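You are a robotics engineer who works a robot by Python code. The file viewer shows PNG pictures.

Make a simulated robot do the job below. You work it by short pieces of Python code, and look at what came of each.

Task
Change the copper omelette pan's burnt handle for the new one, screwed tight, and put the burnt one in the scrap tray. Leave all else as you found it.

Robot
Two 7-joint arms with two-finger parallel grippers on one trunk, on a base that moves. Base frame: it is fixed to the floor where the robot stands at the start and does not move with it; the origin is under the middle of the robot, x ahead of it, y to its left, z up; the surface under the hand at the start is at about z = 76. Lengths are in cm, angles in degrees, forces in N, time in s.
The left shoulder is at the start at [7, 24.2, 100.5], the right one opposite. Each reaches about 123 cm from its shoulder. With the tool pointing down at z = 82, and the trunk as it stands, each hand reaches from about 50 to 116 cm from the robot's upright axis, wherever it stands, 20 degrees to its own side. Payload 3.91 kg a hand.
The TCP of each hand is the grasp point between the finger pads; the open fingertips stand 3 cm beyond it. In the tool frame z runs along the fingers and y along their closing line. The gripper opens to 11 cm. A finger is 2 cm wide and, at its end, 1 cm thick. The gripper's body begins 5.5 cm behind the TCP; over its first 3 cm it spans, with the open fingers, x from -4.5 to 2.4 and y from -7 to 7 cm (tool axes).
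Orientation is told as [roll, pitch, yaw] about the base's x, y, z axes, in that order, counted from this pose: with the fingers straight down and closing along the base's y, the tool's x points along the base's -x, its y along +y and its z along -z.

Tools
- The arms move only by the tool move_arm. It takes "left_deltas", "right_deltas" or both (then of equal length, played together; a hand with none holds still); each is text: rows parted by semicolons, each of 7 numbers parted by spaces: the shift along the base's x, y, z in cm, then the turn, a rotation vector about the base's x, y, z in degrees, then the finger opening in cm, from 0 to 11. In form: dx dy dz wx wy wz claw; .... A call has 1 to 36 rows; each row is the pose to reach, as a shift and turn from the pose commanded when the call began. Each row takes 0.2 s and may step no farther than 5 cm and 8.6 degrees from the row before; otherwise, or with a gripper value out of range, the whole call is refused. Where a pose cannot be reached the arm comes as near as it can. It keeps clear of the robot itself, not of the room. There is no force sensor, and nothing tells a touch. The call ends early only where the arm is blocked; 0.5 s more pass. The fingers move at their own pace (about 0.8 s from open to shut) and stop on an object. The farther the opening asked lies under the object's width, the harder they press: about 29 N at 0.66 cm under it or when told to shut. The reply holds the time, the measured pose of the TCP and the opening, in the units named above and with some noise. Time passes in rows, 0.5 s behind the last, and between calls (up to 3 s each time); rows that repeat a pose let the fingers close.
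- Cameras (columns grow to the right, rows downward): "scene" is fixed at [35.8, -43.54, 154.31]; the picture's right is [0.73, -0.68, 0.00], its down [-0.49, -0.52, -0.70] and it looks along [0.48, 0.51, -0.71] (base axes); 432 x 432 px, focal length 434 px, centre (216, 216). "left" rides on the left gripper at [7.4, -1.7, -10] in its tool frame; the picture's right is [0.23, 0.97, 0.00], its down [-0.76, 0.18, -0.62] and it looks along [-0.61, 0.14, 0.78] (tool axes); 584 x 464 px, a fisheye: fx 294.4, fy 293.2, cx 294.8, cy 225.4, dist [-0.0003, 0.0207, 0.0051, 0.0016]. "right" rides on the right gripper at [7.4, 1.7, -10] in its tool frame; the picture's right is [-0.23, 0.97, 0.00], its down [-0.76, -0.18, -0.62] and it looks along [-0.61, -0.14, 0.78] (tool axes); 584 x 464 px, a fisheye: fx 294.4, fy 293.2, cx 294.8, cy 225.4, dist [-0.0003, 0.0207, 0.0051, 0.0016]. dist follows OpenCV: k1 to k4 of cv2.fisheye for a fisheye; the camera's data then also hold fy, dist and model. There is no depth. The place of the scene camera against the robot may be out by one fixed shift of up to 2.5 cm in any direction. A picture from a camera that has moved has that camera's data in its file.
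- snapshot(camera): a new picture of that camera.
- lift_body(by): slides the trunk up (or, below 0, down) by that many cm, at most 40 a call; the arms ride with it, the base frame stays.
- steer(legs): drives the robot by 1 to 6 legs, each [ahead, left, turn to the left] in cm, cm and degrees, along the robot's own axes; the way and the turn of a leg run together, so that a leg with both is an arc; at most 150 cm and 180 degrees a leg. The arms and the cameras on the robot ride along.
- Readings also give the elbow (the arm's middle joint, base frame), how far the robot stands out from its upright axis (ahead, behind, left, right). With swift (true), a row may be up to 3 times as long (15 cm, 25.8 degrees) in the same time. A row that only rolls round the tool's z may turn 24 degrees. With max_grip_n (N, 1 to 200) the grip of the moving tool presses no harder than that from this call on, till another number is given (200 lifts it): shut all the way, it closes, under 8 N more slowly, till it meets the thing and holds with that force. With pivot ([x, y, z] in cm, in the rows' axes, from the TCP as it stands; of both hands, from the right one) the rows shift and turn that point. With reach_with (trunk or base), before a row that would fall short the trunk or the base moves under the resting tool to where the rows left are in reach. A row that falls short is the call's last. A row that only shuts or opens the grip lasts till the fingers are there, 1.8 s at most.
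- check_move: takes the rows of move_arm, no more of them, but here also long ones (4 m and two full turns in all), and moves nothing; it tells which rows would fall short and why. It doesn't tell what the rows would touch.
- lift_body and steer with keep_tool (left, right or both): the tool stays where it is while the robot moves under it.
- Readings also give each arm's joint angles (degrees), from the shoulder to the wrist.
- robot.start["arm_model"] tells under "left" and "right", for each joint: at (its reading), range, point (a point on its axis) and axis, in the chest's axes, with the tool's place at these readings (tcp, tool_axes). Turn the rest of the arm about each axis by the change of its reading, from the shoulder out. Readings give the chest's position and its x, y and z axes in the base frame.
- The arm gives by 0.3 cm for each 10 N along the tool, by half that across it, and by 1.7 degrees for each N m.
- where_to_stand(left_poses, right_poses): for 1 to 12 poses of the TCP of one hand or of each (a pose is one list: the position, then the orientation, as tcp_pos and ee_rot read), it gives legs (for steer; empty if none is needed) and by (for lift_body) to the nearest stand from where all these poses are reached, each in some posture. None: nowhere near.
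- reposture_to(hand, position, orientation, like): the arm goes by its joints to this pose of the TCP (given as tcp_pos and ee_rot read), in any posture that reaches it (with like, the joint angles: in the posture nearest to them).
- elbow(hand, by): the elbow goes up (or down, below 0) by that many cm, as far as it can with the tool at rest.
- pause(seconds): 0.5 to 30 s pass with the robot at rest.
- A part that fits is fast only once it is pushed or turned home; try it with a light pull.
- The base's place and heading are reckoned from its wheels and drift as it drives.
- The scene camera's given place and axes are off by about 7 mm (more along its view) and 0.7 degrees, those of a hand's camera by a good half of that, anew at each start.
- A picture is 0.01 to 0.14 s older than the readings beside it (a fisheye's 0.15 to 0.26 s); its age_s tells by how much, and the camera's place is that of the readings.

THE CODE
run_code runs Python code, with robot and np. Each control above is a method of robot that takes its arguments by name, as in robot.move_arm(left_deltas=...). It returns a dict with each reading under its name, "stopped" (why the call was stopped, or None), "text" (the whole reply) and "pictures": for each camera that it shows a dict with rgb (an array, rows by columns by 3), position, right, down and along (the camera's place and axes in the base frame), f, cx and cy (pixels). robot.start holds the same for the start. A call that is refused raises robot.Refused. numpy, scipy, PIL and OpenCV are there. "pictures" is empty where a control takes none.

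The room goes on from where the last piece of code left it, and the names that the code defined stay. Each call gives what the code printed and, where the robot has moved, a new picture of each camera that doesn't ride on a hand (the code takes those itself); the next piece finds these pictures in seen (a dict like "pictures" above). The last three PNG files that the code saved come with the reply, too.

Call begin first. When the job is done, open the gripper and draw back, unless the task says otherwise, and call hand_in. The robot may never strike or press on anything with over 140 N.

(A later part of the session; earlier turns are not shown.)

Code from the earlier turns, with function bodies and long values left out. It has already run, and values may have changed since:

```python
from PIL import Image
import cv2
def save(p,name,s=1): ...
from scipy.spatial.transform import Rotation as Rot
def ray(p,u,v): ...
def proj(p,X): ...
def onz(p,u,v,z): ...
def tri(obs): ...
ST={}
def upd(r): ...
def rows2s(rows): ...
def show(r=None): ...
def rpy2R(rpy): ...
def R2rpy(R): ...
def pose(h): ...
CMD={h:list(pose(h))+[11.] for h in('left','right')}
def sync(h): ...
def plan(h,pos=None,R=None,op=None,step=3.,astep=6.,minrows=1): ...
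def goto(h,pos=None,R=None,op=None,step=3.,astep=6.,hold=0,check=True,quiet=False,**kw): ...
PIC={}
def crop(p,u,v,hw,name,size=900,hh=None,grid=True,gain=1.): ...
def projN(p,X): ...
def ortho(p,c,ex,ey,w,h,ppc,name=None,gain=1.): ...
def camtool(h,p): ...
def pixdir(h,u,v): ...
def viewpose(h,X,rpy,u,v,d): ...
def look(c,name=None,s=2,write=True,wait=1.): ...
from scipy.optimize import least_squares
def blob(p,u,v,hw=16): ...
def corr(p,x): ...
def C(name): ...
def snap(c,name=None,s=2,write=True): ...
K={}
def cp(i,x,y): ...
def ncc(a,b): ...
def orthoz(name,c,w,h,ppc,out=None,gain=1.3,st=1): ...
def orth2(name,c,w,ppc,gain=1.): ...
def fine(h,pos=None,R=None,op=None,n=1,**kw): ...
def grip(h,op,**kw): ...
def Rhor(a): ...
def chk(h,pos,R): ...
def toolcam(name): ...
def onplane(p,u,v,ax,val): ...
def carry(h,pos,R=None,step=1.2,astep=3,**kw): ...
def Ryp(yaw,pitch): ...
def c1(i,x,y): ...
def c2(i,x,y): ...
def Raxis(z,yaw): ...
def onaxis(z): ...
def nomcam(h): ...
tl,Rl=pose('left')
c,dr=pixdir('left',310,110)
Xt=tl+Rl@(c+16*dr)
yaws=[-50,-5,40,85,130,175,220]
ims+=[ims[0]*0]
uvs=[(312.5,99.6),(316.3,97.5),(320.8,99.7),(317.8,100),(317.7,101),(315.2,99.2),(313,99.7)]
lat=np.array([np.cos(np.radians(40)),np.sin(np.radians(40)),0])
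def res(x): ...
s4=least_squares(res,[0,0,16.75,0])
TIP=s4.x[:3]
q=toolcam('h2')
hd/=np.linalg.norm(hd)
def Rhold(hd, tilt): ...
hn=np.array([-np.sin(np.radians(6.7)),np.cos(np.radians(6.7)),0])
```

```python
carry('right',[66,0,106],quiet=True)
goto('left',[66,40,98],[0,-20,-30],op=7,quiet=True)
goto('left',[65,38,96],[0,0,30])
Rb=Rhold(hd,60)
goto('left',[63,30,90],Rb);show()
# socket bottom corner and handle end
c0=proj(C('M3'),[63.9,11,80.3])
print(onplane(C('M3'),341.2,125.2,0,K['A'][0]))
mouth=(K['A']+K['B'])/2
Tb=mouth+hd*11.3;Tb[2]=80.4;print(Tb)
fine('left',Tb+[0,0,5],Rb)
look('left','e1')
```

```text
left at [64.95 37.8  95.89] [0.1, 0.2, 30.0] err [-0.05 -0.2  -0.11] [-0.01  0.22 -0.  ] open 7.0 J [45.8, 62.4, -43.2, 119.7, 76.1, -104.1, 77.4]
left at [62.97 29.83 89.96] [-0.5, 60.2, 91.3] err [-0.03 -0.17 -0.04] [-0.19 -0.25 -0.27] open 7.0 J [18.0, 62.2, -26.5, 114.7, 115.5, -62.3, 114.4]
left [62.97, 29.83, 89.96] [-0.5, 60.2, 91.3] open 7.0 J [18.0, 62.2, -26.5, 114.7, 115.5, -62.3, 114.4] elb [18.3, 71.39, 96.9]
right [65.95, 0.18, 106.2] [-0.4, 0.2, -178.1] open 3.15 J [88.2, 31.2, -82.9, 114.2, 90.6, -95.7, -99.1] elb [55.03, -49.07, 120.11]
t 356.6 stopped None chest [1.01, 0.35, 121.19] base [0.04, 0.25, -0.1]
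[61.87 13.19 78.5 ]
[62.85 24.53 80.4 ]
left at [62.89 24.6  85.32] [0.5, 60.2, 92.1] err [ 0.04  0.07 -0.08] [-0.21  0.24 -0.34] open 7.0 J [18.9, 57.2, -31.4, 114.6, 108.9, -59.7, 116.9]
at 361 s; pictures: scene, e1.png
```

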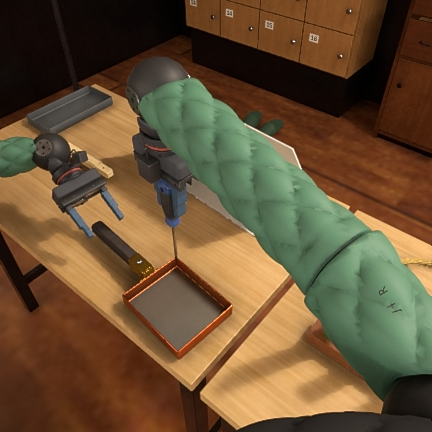

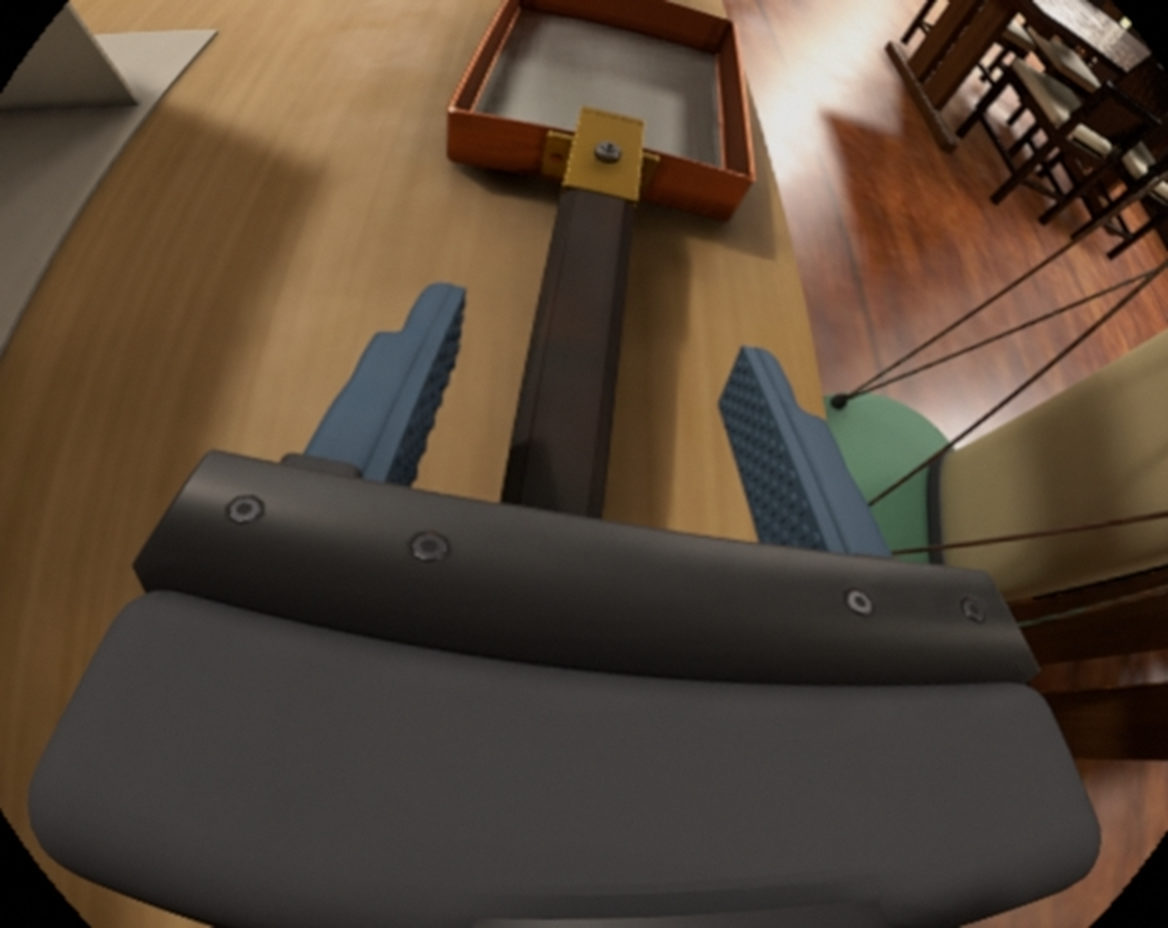

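```python
AXT=np.array([-.25-.05,-.03-.05,20.5]);AXT/=np.linalg.norm(AXT)
def Rdrv(yaw):
    w=np.cross(AXT,[0,0,1.])
    return rpy2R([0,0,yaw])@Rot.from_rotvec(w).as_matrix()
print(Rdrv(2)@AXT)
def tippose(X,yaw):
    R=Rdrv(yaw);return np.array(X)-R@TIP,R
def tipnow():
    t,R=pose('right');return t+R@TIP
SX=np.array([63.37,10.99,81.35])
carry('right',*tippose(SX+[0,0,6],92),astep=7,quiet=True)
carry('right',*tippose(SX+[0,0,4],2),astep=7,quiet=True)
fine('right',*tippose(SX+[0,0,1.5],2),step=1)
fine('left',Tb,Rb,op=5,step=1)
print(tipnow())
snap('left','e1',write=False);snap('right','e2',write=False)
def mark(name,pts,u,v,hw,size=600,hh=None,gain=1.4):
    im=crop(PIC[name],u,v,hw,None,size=size,hh=hh,gain=gain);s=size/(2*hw);hh=hh or hw
    for X,col in pts:
        a,b=proj(C(name),X);cv2.drawMarker(im,(int(round((a-u+hw)*s)),int(round((b-v+hh)*s))),col,cv2.MARKER_CROSS,9,1)
    return im
pp=[(SX,(255,0,0)),(tipnow(),(0,255,0))]
Image.fromarray(np.hstack([mark('e1',pp,310,35,35),mark('e2',pp,290,110,35)])).save('c1.png');save(PIC['e1'],'c2.png',1.5)
```

```text
[ 0. -0. -1.]
right at [63.47 10.82 99.81] [0.4, 0.9, 1.7] err [ 0.1  -0.13 -0.1 ] [ 0.17  0.07 -0.3 ] open 3.15 J [84.3, 20.1, -86.1, 110.2, 86.0, -93.1, 88.1]
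left at [62.93 24.67 80.35] [0.0, 59.9, 92.3] err [ 0.08  0.14 -0.05] [0.1  0.   0.29] open 5.0 J [16.5, 55.4, -32.6, 111.5, 107.4, -58.3, 112.7]
[63.45 10.91 82.75]
at 374 s; pictures: scene, c1.png, c2.png
```

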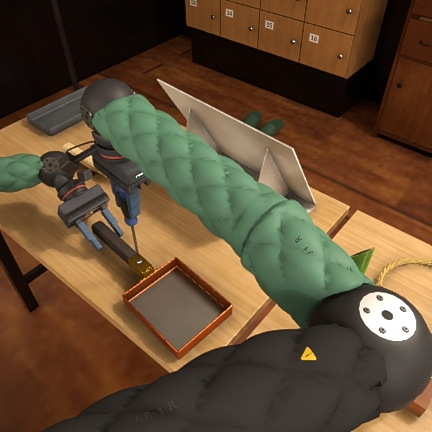

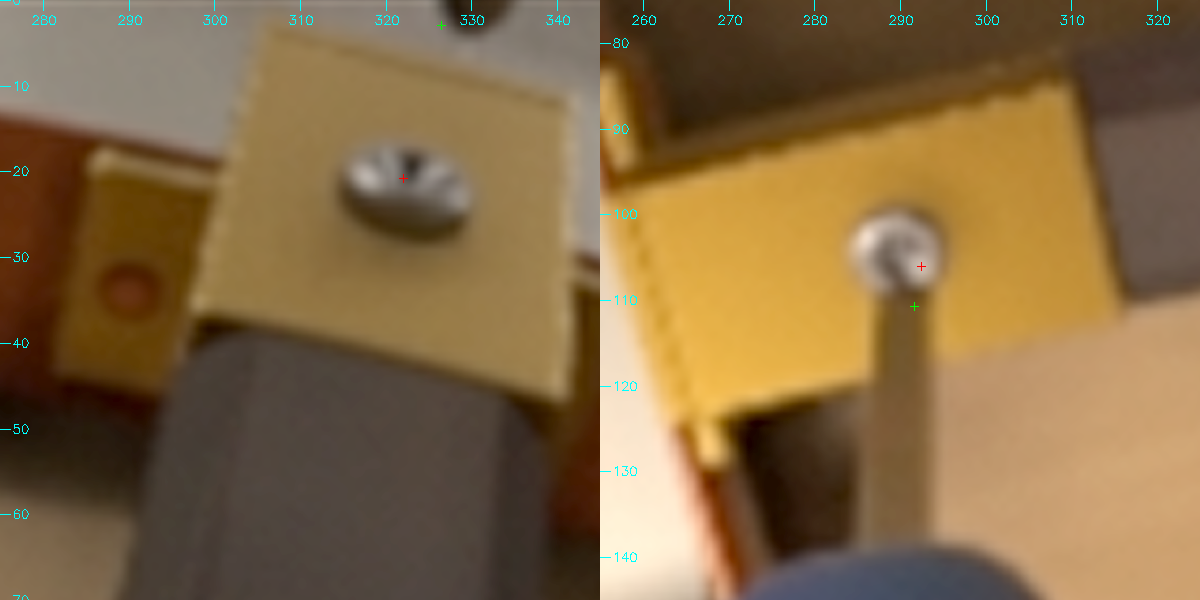

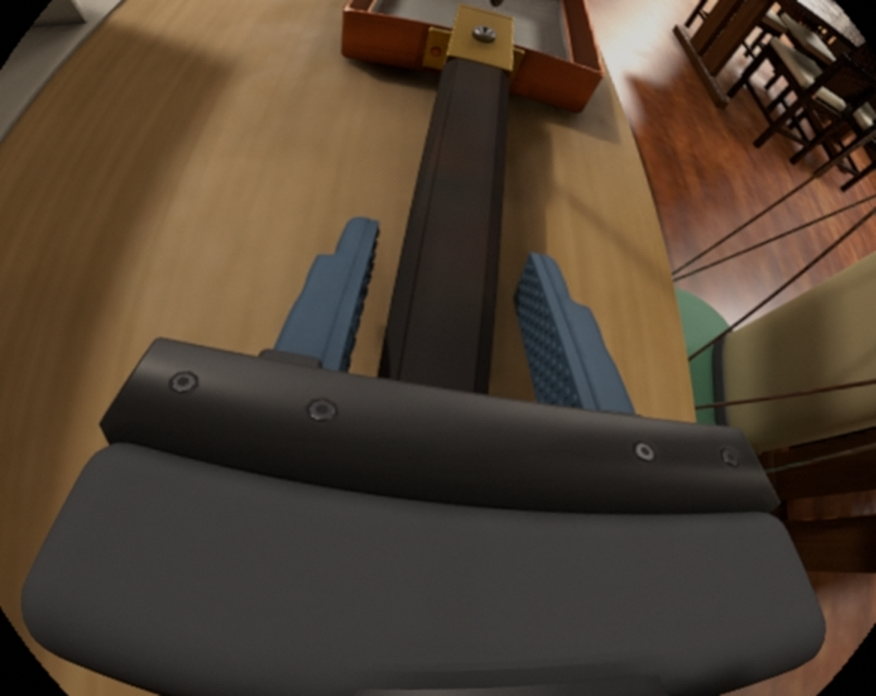

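```python
Rb=Rhold(hd,68);Tb=mouth+hd*10.5;Tb[2]=80.2
fine('left',Tb,Rb,op=5,step=.7,astep=2)
snap('left','e0',write=False)
grip('left',0)
upd(robot.pause(seconds=.5))
snap('left','e1',write=False);snap('right','e2',write=False)
print(tipnow())
pp=[(SX,(255,0,0)),(tipnow(),(0,255,0))]
Image.fromarray(np.hstack([mark('e0',pp,315,45,35,size=450),mark('e1',pp,315,45,35,size=450),mark('e2',pp,290,110,35,size=450)])).save('c1.png');save(PIC['e1'],'c2.png',1.5)
```

```text
left at [62.89 23.69 80.22] [-0.8, 68.2, 91.5] err [ 0.01 -0.04  0.02] [-0.19 -0.3   0.23] open 5.0 J [13.3, 52.6, -29.5, 109.7, 114.4, -57.8, 106.1]
left grip 2.93 [62.9, 23.71, 80.22] [-0.6, 68.4, 91.8] None
[63.44 10.91 82.75]
at 379 s; pictures: scene, c1.png, c2.png
```

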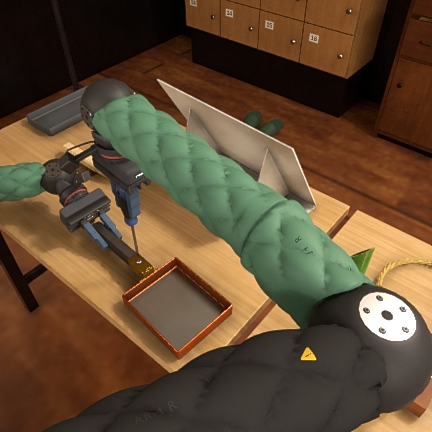

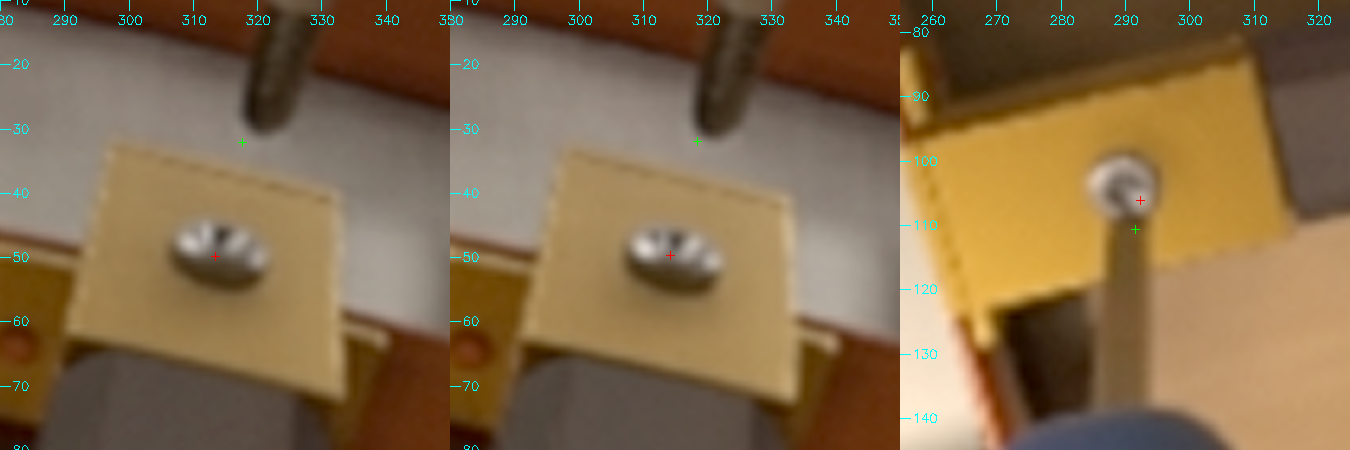

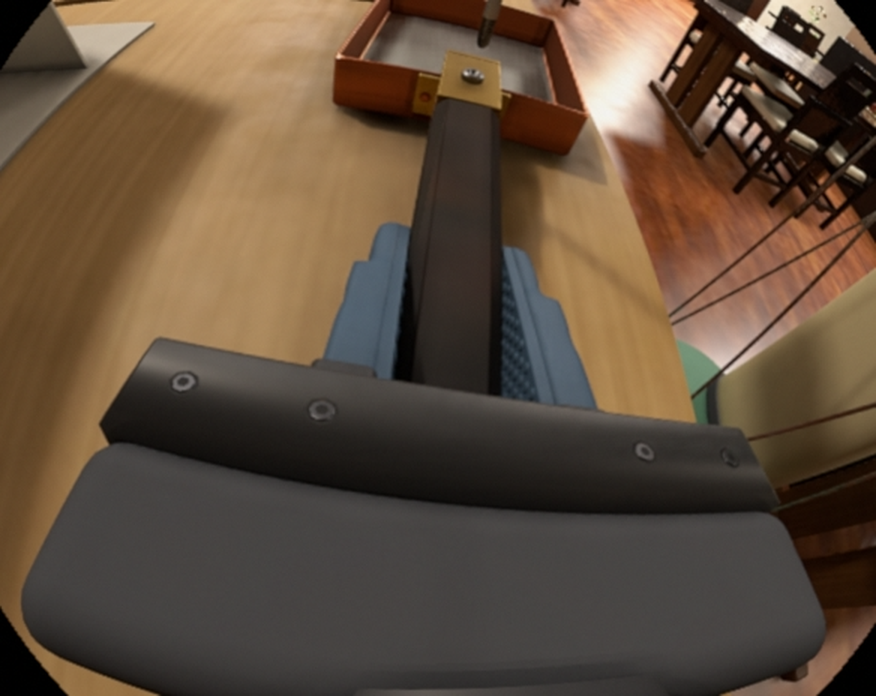

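```python
def rel(obs,X0):
    # obs: list of (name, uv_of_target, uv_of_tip, weights)
    def f(d): return np.concatenate([((proj(C(n),X0+d)-proj(C(n),X0))-(np.array(b)-np.array(a)))*w for n,a,b,w in obs])
    s=least_squares(f,np.zeros(3));return s.x,s.fun
d,e=rel([('e1',(315,48.5),(320.5,31.3),np.array([1,1])),('e2',(289.7,104.7),(290.2,108.5),np.array([1,.5]))],SX);print(d,e)
def nudge(h,d,step=.5,wait=.8):
    goto(h,CMD[h][0]+d,step=step,quiet=True,check=False);upd(robot.pause(seconds=wait))
def both(name='c1',lv=(315,45),gain=1.4,hw=22):
    snap('left','e1',write=False);snap('right','e2',write=False)
    Image.fromarray(np.hstack([mark('e1',[],*lv,hw,gain=gain),mark('e2',[],290,110,hw,gain=gain)])).save(name+'.png')
    print('tip',tipnow(),'cmd tip',CMD['right'][0]+CMD['right'][1]@TIP,ST['right_ee_rot'],'L',ST['left_tcp_pos'],ST['left_ee_rot'],ST['left_opening'],ST['right_opening'])
nudge('right',-d+[0,0,.4]);both()
```

```text
[-0.02  0.06  1.44] [-0.05 -0.03 -0.   -0.17]
tip [63.48 10.9  81.57] cmd tip [63.39 10.93 81.81] [0.4, 0.9, 1.7] L [62.9, 23.72, 80.21] [-0.6, 68.4, 91.8] 2.93 3.15
at 381 s; pictures: scene, c1.png
```

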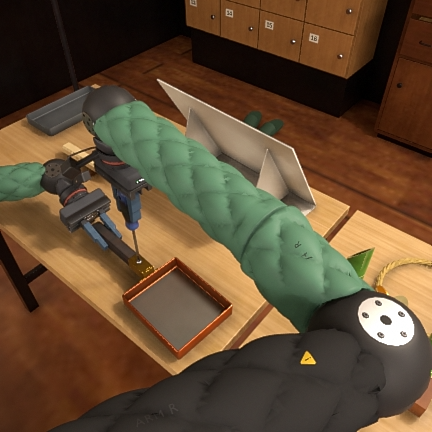

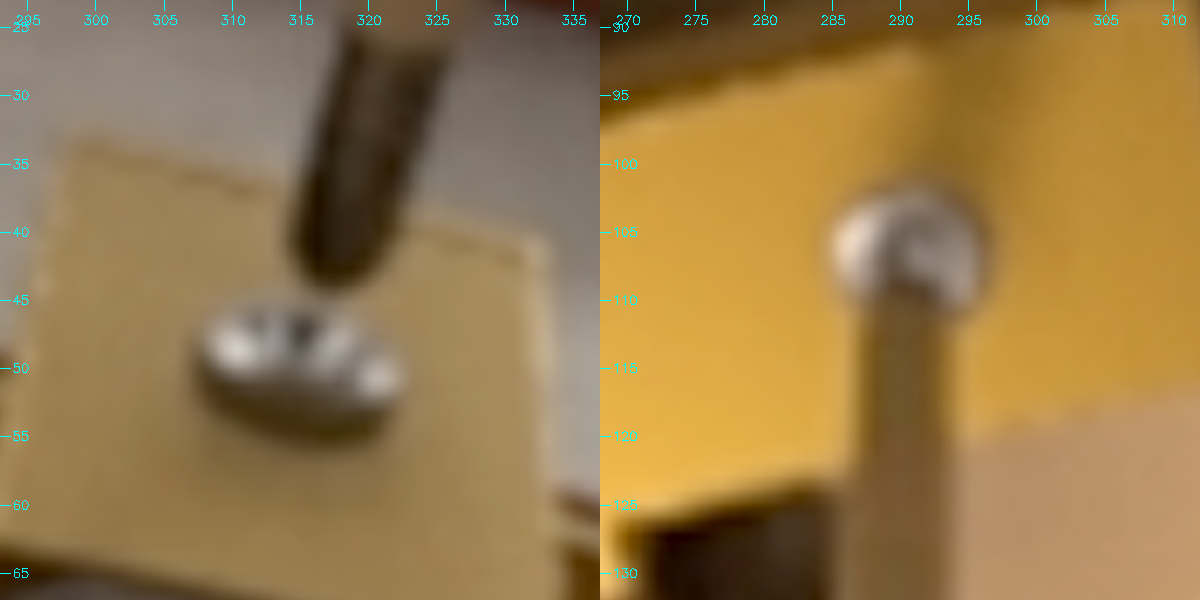

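```python
def cmdtip(): return CMD['right'][0]+CMD['right'][1]@TIP
nudge('right',np.array([.03,.03,-.25]));print(cmdtip(),tipnow())
for i in range(5):
    nudge('right',np.array([0,0,-.17]));print(cmdtip(),tipnow(),ST['right_ee_rot'],ST['left_tcp_pos'])
    if tipnow()[2]-cmdtip()[2]>.1: break
both()
```

```text
[63.42 10.96 81.56] [63.36 11.01 81.5 ]
[63.42 10.96 81.39] [63.47 11.04 81.16] [0.4, 0.9, 1.8] [62.9, 23.72, 80.22]
[63.42 10.96 81.22] [63.56 10.89 81.1 ] [0.4, 0.9, 1.7] [62.9, 23.73, 80.21]
[63.42 10.96 81.05] [63.58 10.91 81.1 ] [0.4, 0.7, 1.6] [62.9, 23.73, 80.21]
[63.42 10.96 80.88] [63.51 10.9  81.09] [0.3, 1.1, 1.7] [62.9, 23.73, 80.21]
tip [63.51 10.9  81.09] cmd tip [63.42 10.96 80.88] [0.3, 1.1, 1.7] L [62.9, 23.73, 80.21] [-0.6, 68.4, 91.8] 2.93 3.15
at 388 s; pictures: scene, c1.png
```

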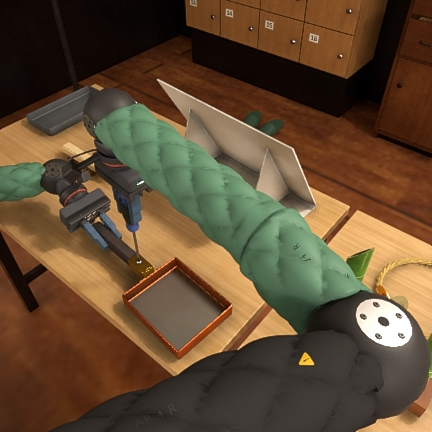

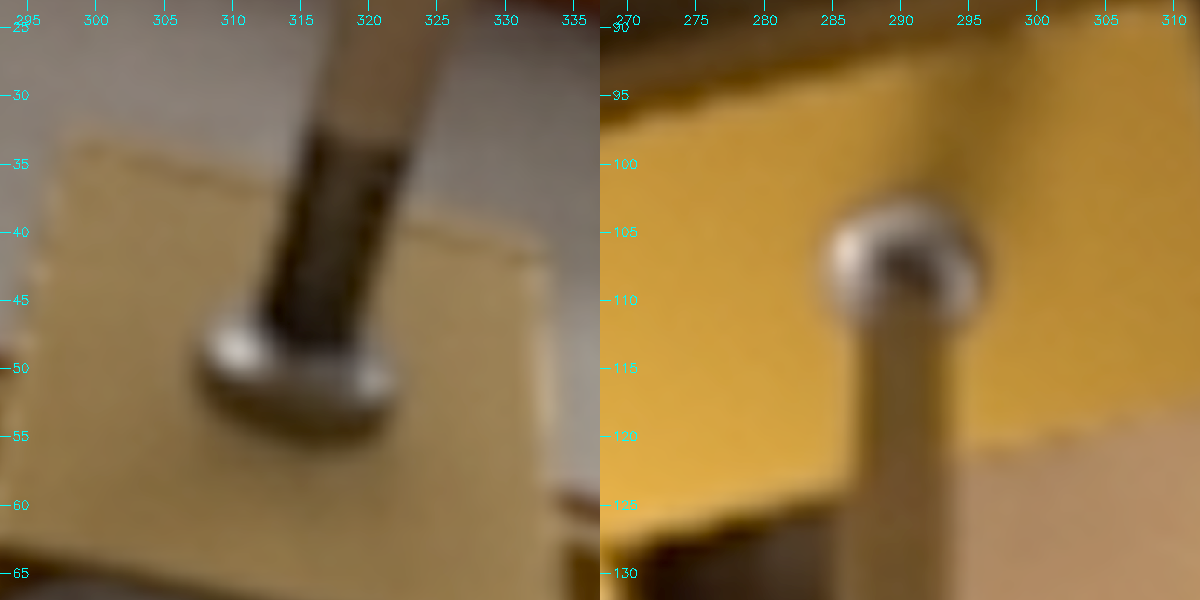

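```python
DRV={'yaw':2.}
def drive(dyaw,dz=0,astep=6.,wait=.5,quiet=False):
    k=int(np.ceil(abs(dyaw)/150));r=None
    for j in range(k):
        dy=dyaw/k;n=int(np.ceil(abs(dy)/astep));p0,Rc,op=CMD['right'];T=p0+Rc@TIP
        rows=[]
        for i in range(1,n+1):
            Rz=Rot.from_euler('z',dy*i/n,degrees=True).as_matrix()
            p=T+[0,0,dz/k*i/n]-Rz@Rc@TIP
            rows.append(list(p-p0)+[0,0,dy*i/n,op])
        r=upd(robot.move_arm(right_deltas=rows2s(rows)))
        if r['stopped']:
            print('STOPPED',r['stopped'],r['text']);sync('right');DRV['yaw']+=((ST['right_ee_rot'][2]-DRV['yaw']+180)%360-180);return r
        CMD['right']=[p,Rz@Rc,op];DRV['yaw']+=dy
    if wait: upd(robot.pause(seconds=wait))
    if not quiet: dstat()
    return r
def dstat():
    e=Rot.from_matrix(pose('right')[1]@CMD['right'][1].T).as_rotvec(degrees=True)
    print('yaw %.0f'%DRV['yaw'],'rot err',e,'tip',tipnow(),'cmd',cmdtip(),'J7',ST['right_joint angles'][6],'op',ST['right_opening'],'L',ST['left_tcp_pos'],ST['left_ee_rot'])
STR=[]
def rec(lv=(315,45),hw=22,size=300):
    snap('left','e1',write=False);snap('right','e2',write=False)
    STR.append(np.vstack([crop(PIC['e1'],*lv,hw,None,size=size,gain=1.4),crop(PIC['e2'],290,110,hw,None,size=size,gain=1.3)]))
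def flush(name='c1',n=5):
    ims=STR+[STR[0]*0]*((-len(STR))%n if len(STR)>n else 0)
    Image.fromarray(np.vstack([np.hstack(ims[i:i+n]) for i in range(0,len(ims),n)])).save(name+'.png');STR.clear()
dstat()
for d in (8,8,14,30):
    drive(d,astep=3);rec()
flush()
```

```text
yaw 2 rot err [ 0.07  0.26 -0.3 ] tip [63.51 10.9  81.09] cmd [63.42 10.96 80.88] J7 87.8 op 3.15 L [62.9, 23.73, 80.21] [-0.6, 68.4, 91.8]
yaw 10 rot err [-0.05  0.16 -0.9 ] tip [63.54 11.01 81.05] cmd [63.42 10.96 80.88] J7 80.5 op 3.15 L [62.9, 23.73, 80.21] [-0.6, 68.4, 91.8]
yaw 18 rot err [-0.11 -0.07 -0.8 ] tip [63.55 11.01 81.05] cmd [63.42 10.96 80.88] J7 72.6 op 3.15 L [62.89, 23.73, 80.21] [-0.6, 68.4, 91.8]
yaw 32 rot err [-0.21  0.3  -0.5 ] tip [63.49 10.96 81.06] cmd [63.42 10.96 80.88] J7 58.2 op 3.15 L [62.9, 23.73, 80.22] [-0.6, 68.4, 91.8]
yaw 62 rot err [-0.02  0.1  -0.2 ] tip [63.49 11.01 81.07] cmd [63.42 10.96 80.88] J7 28.2 op 3.15 L [62.9, 23.73, 80.22] [-0.6, 68.4, 91.8]
at 395 s; pictures: scene, c1.png
```

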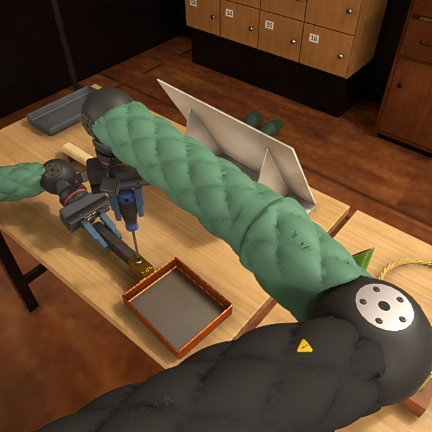

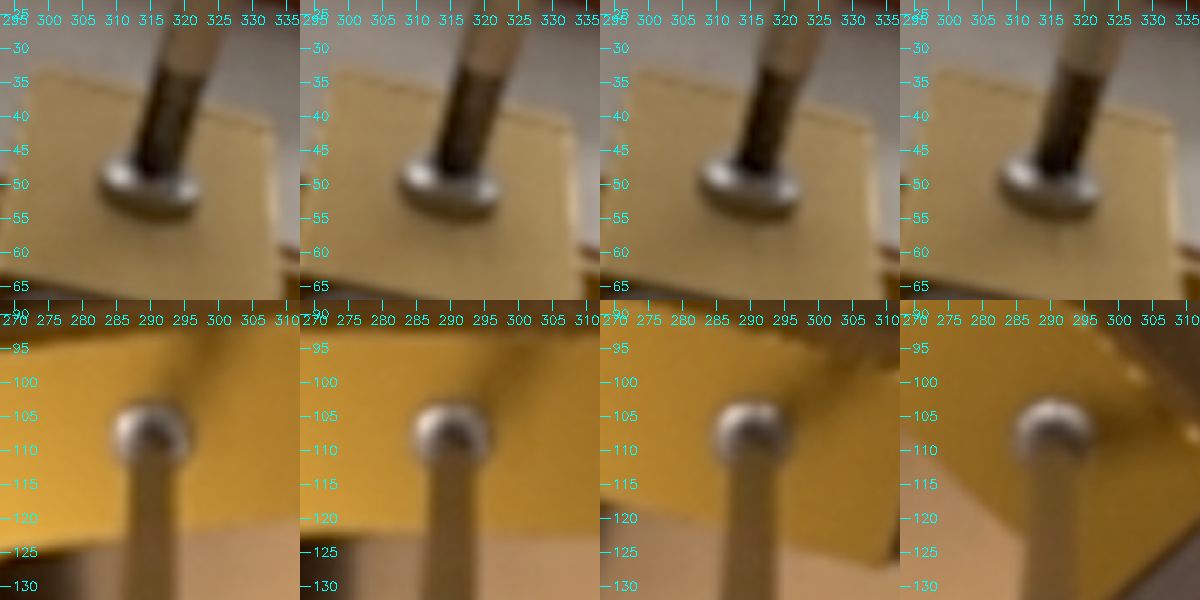

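```python
for d in (60,60,60):
    drive(d);rec()
flush()
```

```text
yaw 122 rot err [-0.03  0.31 -0.31] tip [63.47 10.97 81.08] cmd [63.42 10.96 80.88] J7 -31.6 op 3.15 L [62.9, 23.71, 80.21] [-0.4, 68.4, 91.8]
yaw 182 rot err [ 0.13 -0.16 -0.3 ] tip [63.48 10.97 81.2 ] cmd [63.42 10.96 80.88] J7 -91.0 op 3.15 L [62.9, 23.71, 80.2] [-0.6, 68.3, 91.8]
yaw 242 rot err [-0.08 -0.5  -0.31] tip [63.53 10.91 81.2 ] cmd [63.42 10.96 80.88] J7 -150.9 op 3.15 L [62.9, 23.72, 80.2] [-0.6, 68.3, 91.8]
at 404 s; pictures: scene, c1.png
```

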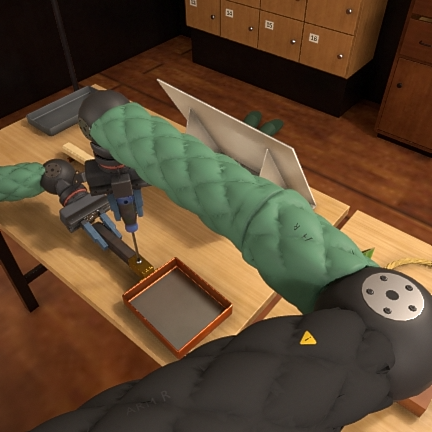

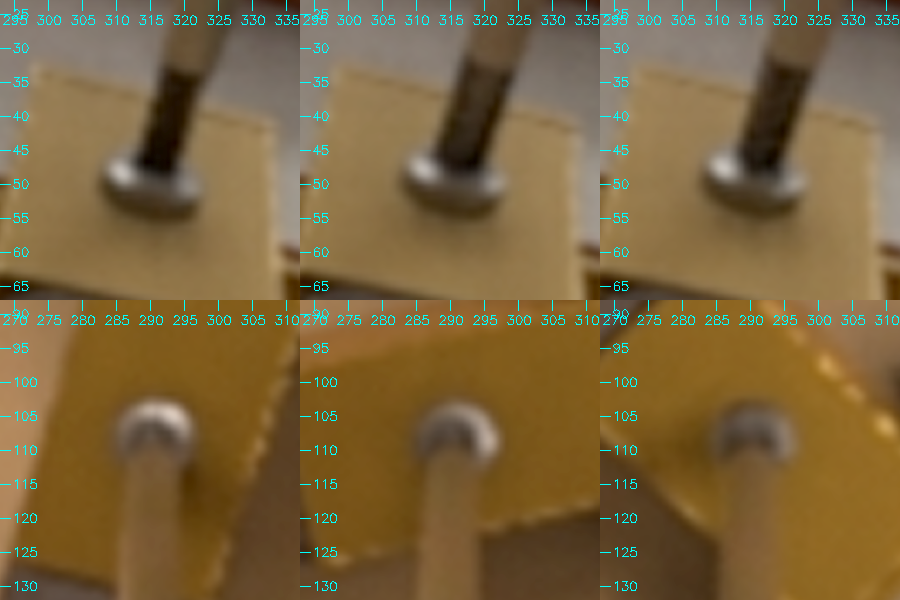

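```python
def tipz(z,step=.3,wait=.6): nudge('right',np.array([0,0,z-cmdtip()[2]]),step=step,wait=wait)
zs=tipnow()[2]
tipz(zs+1.0);rec()
drive(-270,astep=8);rec()
tipz(zs+.1);tipz(zs-.17);dstat();rec()
drive(135,dz=.05);rec()
drive(135,dz=.05);rec()
flush()
```

```text
yaw -28 rot err [ 0.46  0.05 -0.21] tip [63.45 11.07 82.09] cmd [63.42 10.96 82.2 ] J7 118.1 op 3.15 L [62.88, 23.7, 80.22] [-0.5, 68.3, 91.9]
yaw -28 rot err [-0.22 -0.15 -0.2 ] tip [63.4  10.96 81.18] cmd [63.42 10.96 81.03] J7 118.3 op 3.15 L [62.88, 23.7, 80.22] [-0.5, 68.2, 91.9]
yaw 107 rot err [ 0.18  0.24 -0.5 ] tip [63.35 10.98 81.19] cmd [63.42 10.96 81.08] J7 -16.1 op 3.15 L [62.87, 23.7, 80.23] [-0.5, 68.2, 91.8]
yaw 242 rot err [-0.12 -0.14 -0.  ] tip [63.48 10.92 81.26] cmd [63.42 10.96 81.13] J7 -151.2 op 3.15 L [62.75, 23.8, 80.21] [-0.6, 68.3, 91.9]
at 428 s; pictures: scene, c1.png
```

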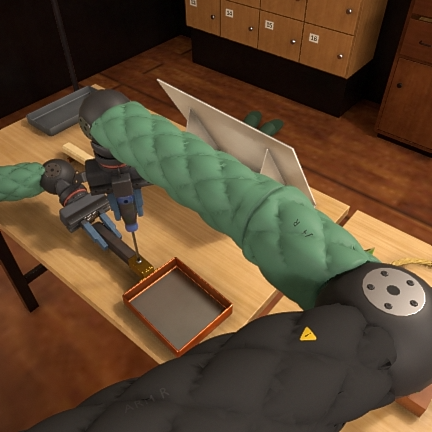

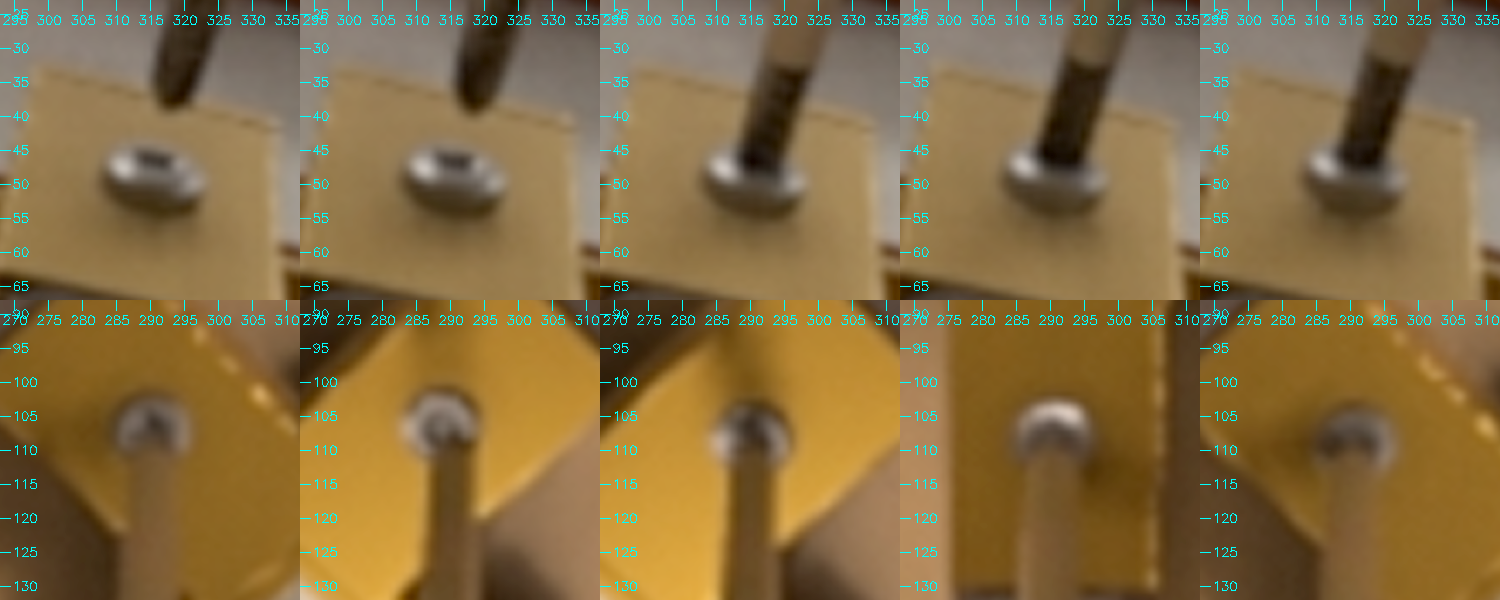

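```python
NS=2;ZL=[]
def unstroke(push=.17,dz=.09):
    global NS
    zs=tipnow()[2]
    tipz(zs+1.0);rec()
    drive(-270,astep=8,quiet=True)
    tipz(zs+.1);tipz(zs-push)
    z1=tipnow()[2]
    if z1>zs+.13:
        print('not seated',zs,z1);dstat();rec();return False
    drive(270,dz=dz,quiet=True);NS+=1
    print(NS,'before %.2f seated %.2f'%(zs,z1),end=' ');dstat();ZL.append(tipnow()[2])
    return True
for i in range(3):
    if not unstroke(): break
rec();flush()
```

```text
3 before 81.26 seated 81.23 yaw 242 rot err [-0.07 -0.05 -0.2 ] tip [63.44 10.98 81.18] cmd [63.42 10.96 81.18] J7 -151.1 op 3.15 L [62.75, 23.8, 80.2] [-0.5, 68.3, 91.9]
4 before 81.18 seated 81.24 yaw 242 rot err [-0.12 -0.14 -0.3 ] tip [63.39 10.95 81.29] cmd [63.42 10.96 81.1 ] J7 -151.0 op 3.15 L [62.75, 23.78, 80.21] [-0.6, 68.4, 91.9]
5 before 81.29 seated 81.34 yaw 242 rot err [ 0.02  0.13 -0.4 ] tip [63.47 10.99 81.49] cmd [63.42 10.96 81.21] J7 -151.1 op 3.15 L [62.74, 23.78, 80.21] [-0.5, 68.4, 91.9]
at 497 s; pictures: scene, c1.png
```

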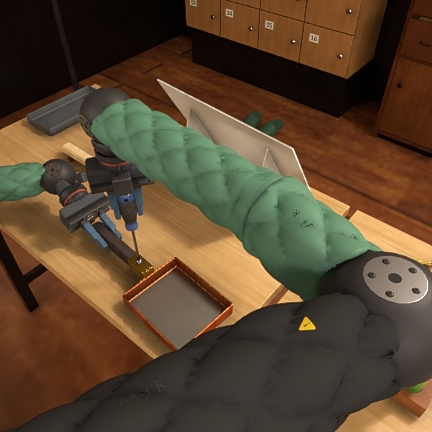

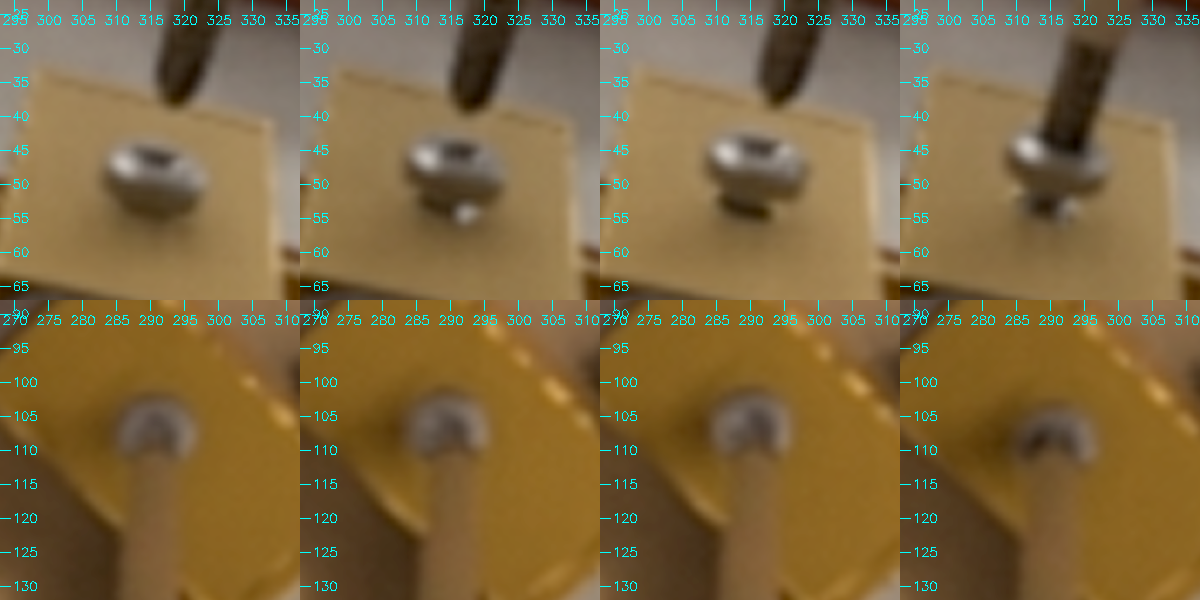

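```python
def headpos(ref,cur,box):
    u0,v0,u1,v1=box
    up=lambda im:cv2.resize(im.astype(np.float32),None,fx=8,fy=8,interpolation=cv2.INTER_CUBIC)
    T=up(ref[v0:v1,u0:u1]);m=6
    I=up(cur[v0-m:v1+m,u0-m:u1+m])
    r=cv2.matchTemplate(I,T,cv2.TM_CCOEFF_NORMED);_,mx,_,loc=cv2.minMaxLoc(r)
    return np.array(loc)/8-m,mx
HP={'ref':None,'row':44.5}
def unstroke(push=.2,lift=1.0):
    global NS
    zs=81.1+.061*NS
    tipz(zs+lift);rec();cur=PIC['e1']['rgb']
    if HP['ref'] is not None:
        r0=int(round(HP['row']));d,mx=headpos(HP['ref'],cur,(307,r0-3,325,r0+7))
        HP['row']+=d[1];print('  head shift',d,'ncc %.2f'%mx,'row %.1f'%HP['row'])
        if mx<.85 or not -1.6<d[1]<-.3 or abs(d[0])>1.2:
            HP['ref']=cur;print('CHANGE');return False
    HP['ref']=cur
    drive(-270,astep=8,quiet=True)
    tipz(zs+.1);tipz(zs-push)
    z1=tipnow()[2]
    if z1>zs+.15:
        print('not seated',zs,z1);dstat();rec();return False
    drive(270,dz=.061,quiet=True);NS+=1
    print(NS,'exp %.2f seated %.2f'%(zs,z1),end=' ');dstat()
    return True
for i in range(4):
    if not unstroke(): break
rec();flush();show()
```

```text
6 exp 81.41 seated 81.51 yaw 242 rot err [-0.07 -0.05 -0.  ] tip [63.43 10.98 81.52] cmd [63.42 10.96 81.27] J7 -151.3 op 3.15 L [62.74, 23.79, 80.2] [-0.6, 68.1, 91.8]
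  head shift [ 0. -1.] ncc 0.98 row 43.5
7 exp 81.47 seated 81.58 yaw 242 rot err [ 0.06 -0.23 -0.2 ] tip [63.46 10.87 81.44] cmd [63.42 10.96 81.33] J7 -151.2 op 3.15 L [62.74, 23.78, 80.2] [-0.6, 68.2, 91.8]
  head shift [ 0.25 -0.12] ncc 0.98 row 43.4
CHANGE
left [62.75, 23.78, 80.2] [-0.6, 68.2, 91.8] open 2.93 J [15.2, 54.7, -30.1, 111.9, 115.8, -56.9, 108.4] elb [18.51, 67.12, 87.77]
right [63.37, 10.93, 99.37] [0.3, 0.9, -118.3] open 3.15 J [94.3, 20.2, -93.8, 110.9, 91.9, -85.6, -151.1] elb [58.8, -39.52, 121.61]
t 544.1 stopped None chest [1.07, 0.34, 118.32] base [0.04, 0.25, -0.1]
at 544 s; pictures: scene, c1.png
```

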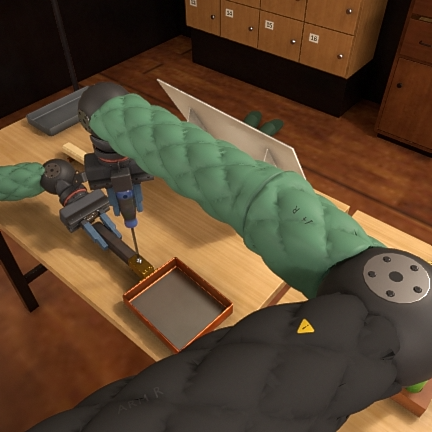

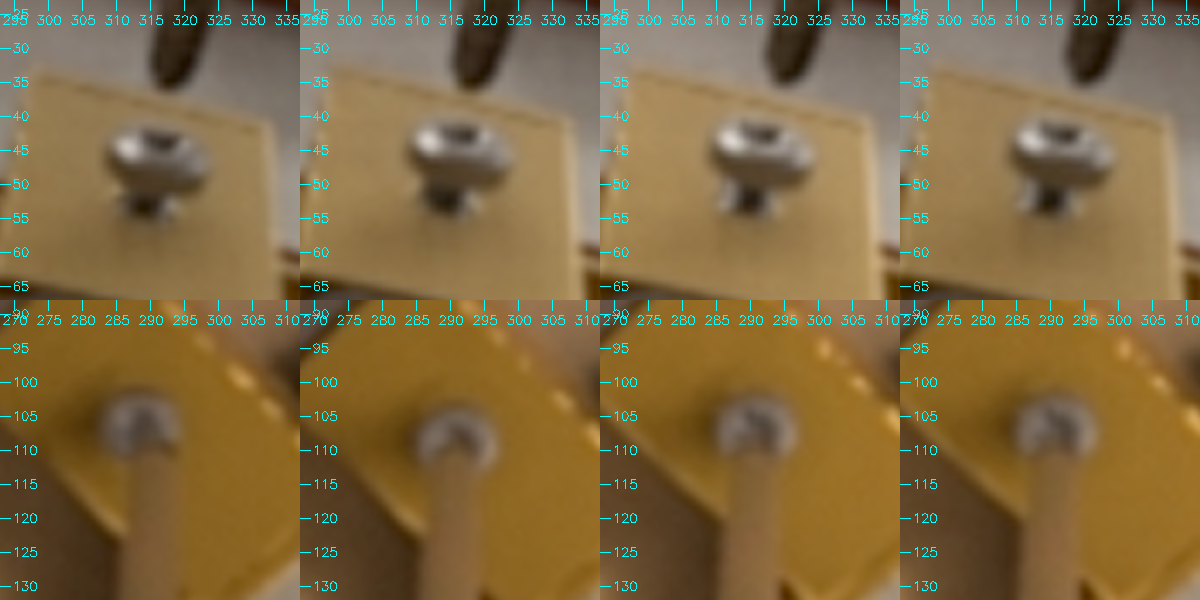

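```python
zs=81.5
drive(-270,astep=8,quiet=True)
tipz(zs+.1);tipz(zs-.2);dstat();rec()
for i in range(3):
    drive(90,dz=.02);rec()
NS+=1
tipz(zs+1.0);rec()
print(headpos(HP['ref'],PIC['e1']['rgb'],(307,40,325,50)))
flush()
```

```text
yaw -28 rot err [ 0.24  0.28 -0.1 ] tip [63.52 10.99 81.44] cmd [63.42 10.96 81.3 ] J7 117.2 op 3.15 L [62.74, 23.79, 80.2] [-0.6, 68.2, 91.8]
yaw 62 rot err [-0.24  0.1  -0.2 ] tip [63.22 10.97 81.53] cmd [63.42 10.96 81.32] J7 28.1 op 3.15 L [62.74, 23.8, 80.2] [-0.5, 68.2, 91.8]
yaw 152 rot err [-0.46 -0.05 -0.41] tip [63.51 10.85 81.48] cmd [63.42 10.96 81.34] J7 -61.0 op 3.15 L [62.74, 23.79, 80.2] [-0.6, 68.2, 91.8]
yaw 242 rot err [-0.25  0.05 -0.4 ] tip [63.4  10.88 81.45] cmd [63.42 10.96 81.36] J7 -151.1 op 3.15 L [62.74, 23.79, 80.2] [-0.6, 68.2, 91.8]
(array([-0.5 , -0.12]), 0.9925575256347656)
at 569 s; pictures: scene, c1.png
```

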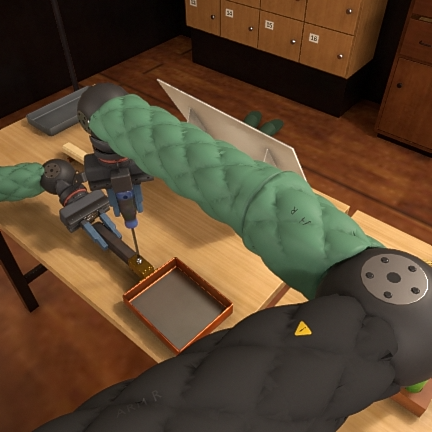

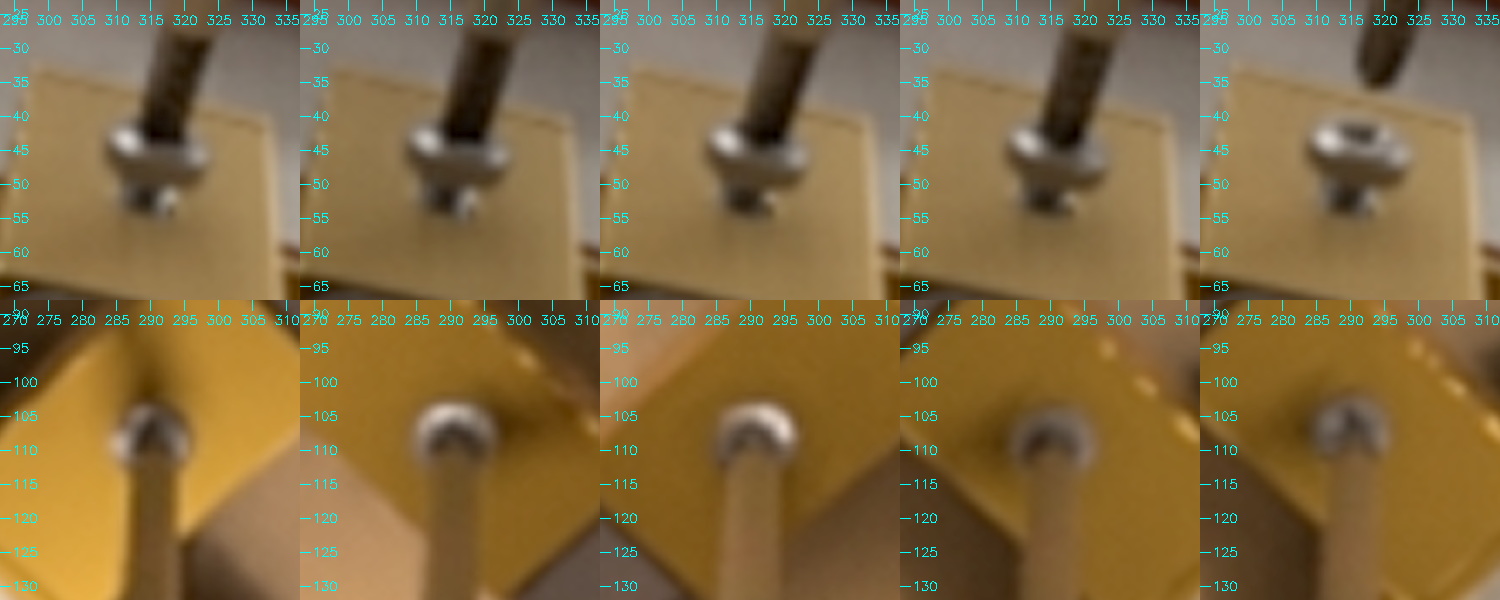

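```python
drive(-270,astep=8,quiet=True)
tipz(zs+.1);tipz(zs-.15);dstat();rec()
drive(90,dz=.15);rec()
drive(90,dz=.15);rec()
drive(90,dz=.15);rec()
tipz(zs+1.0,step=.1);rec()
flush()
```

```text
yaw -28 rot err [ 0.02  0.51 -0.1 ] tip [63.34 10.84 81.51] cmd [63.42 10.96 81.35] J7 116.9 op 3.15 L [62.74, 23.79, 80.2] [-0.5, 68.2, 91.8]
yaw 62 rot err [-0.11 -0.08 -0.2 ] tip [63.45 10.95 81.48] cmd [63.42 10.96 81.5 ] J7 27.8 op 3.15 L [62.74, 23.79, 80.2] [-0.5, 68.2, 91.8]
yaw 152 rot err [-0.35  0.35 -0.31] tip [63.37 10.92 81.63] cmd [63.42 10.96 81.65] J7 -61.4 op 3.15 L [62.75, 23.79, 80.2] [-0.5, 68.3, 92.0]
yaw 242 rot err [-0.12 -0.14 -0.4 ] tip [63.45 11.01 81.58] cmd [63.42 10.96 81.8 ] J7 -151.1 op 3.15 L [62.75, 23.76, 80.19] [-0.4, 68.2, 91.8]
at 594 s; pictures: scene, c1.png
```

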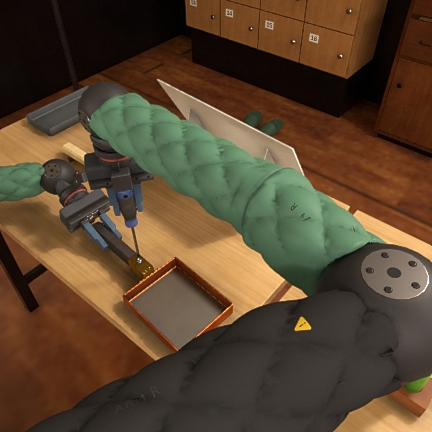

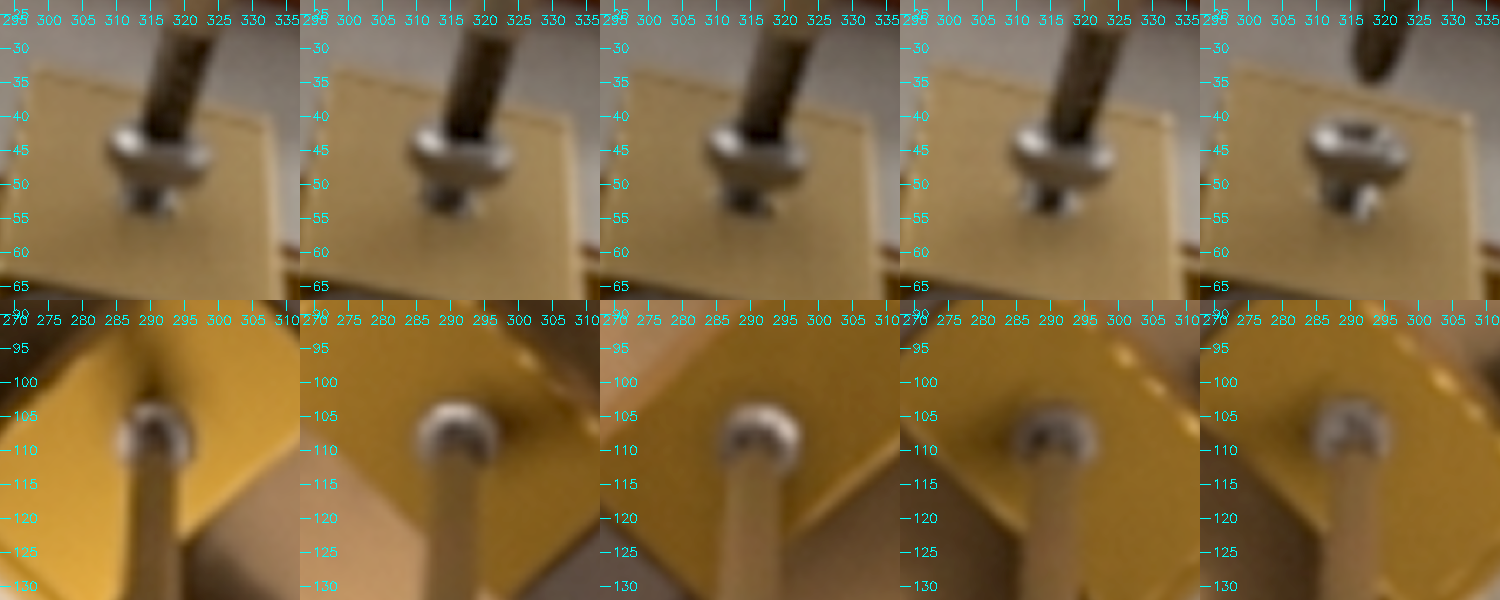

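```python
tipz(84.5,step=1);drive(-60,astep=8)
snap('right','p0',write=False);snap('left','q0',write=False)
nudge('left',hd*.4,step=.1)
snap('right','p1',write=False);snap('left','q1',write=False);print(ST['left_tcp_pos'])
Image.fromarray(np.vstack([np.hstack([crop(PIC[n],280,105,50,None,size=600,hh=35,gain=1.3) for n in('p0','p1')]),np.hstack([crop(PIC[n],315,50,50,None,size=600,hh=35,gain=1.3) for n in('q0','q1')])])).save('c1.png')
```

```text
yaw 182 rot err [-0.28  0.13 -0.41] tip [63.61 10.88 84.25] cmd [63.42 10.96 84.5 ] J7 -91.6 op 3.15 L [62.75, 23.78, 80.19] [-0.4, 68.2, 91.8]
[62.76, 24.06, 80.3]
at 600 s; pictures: scene, c1.png
```

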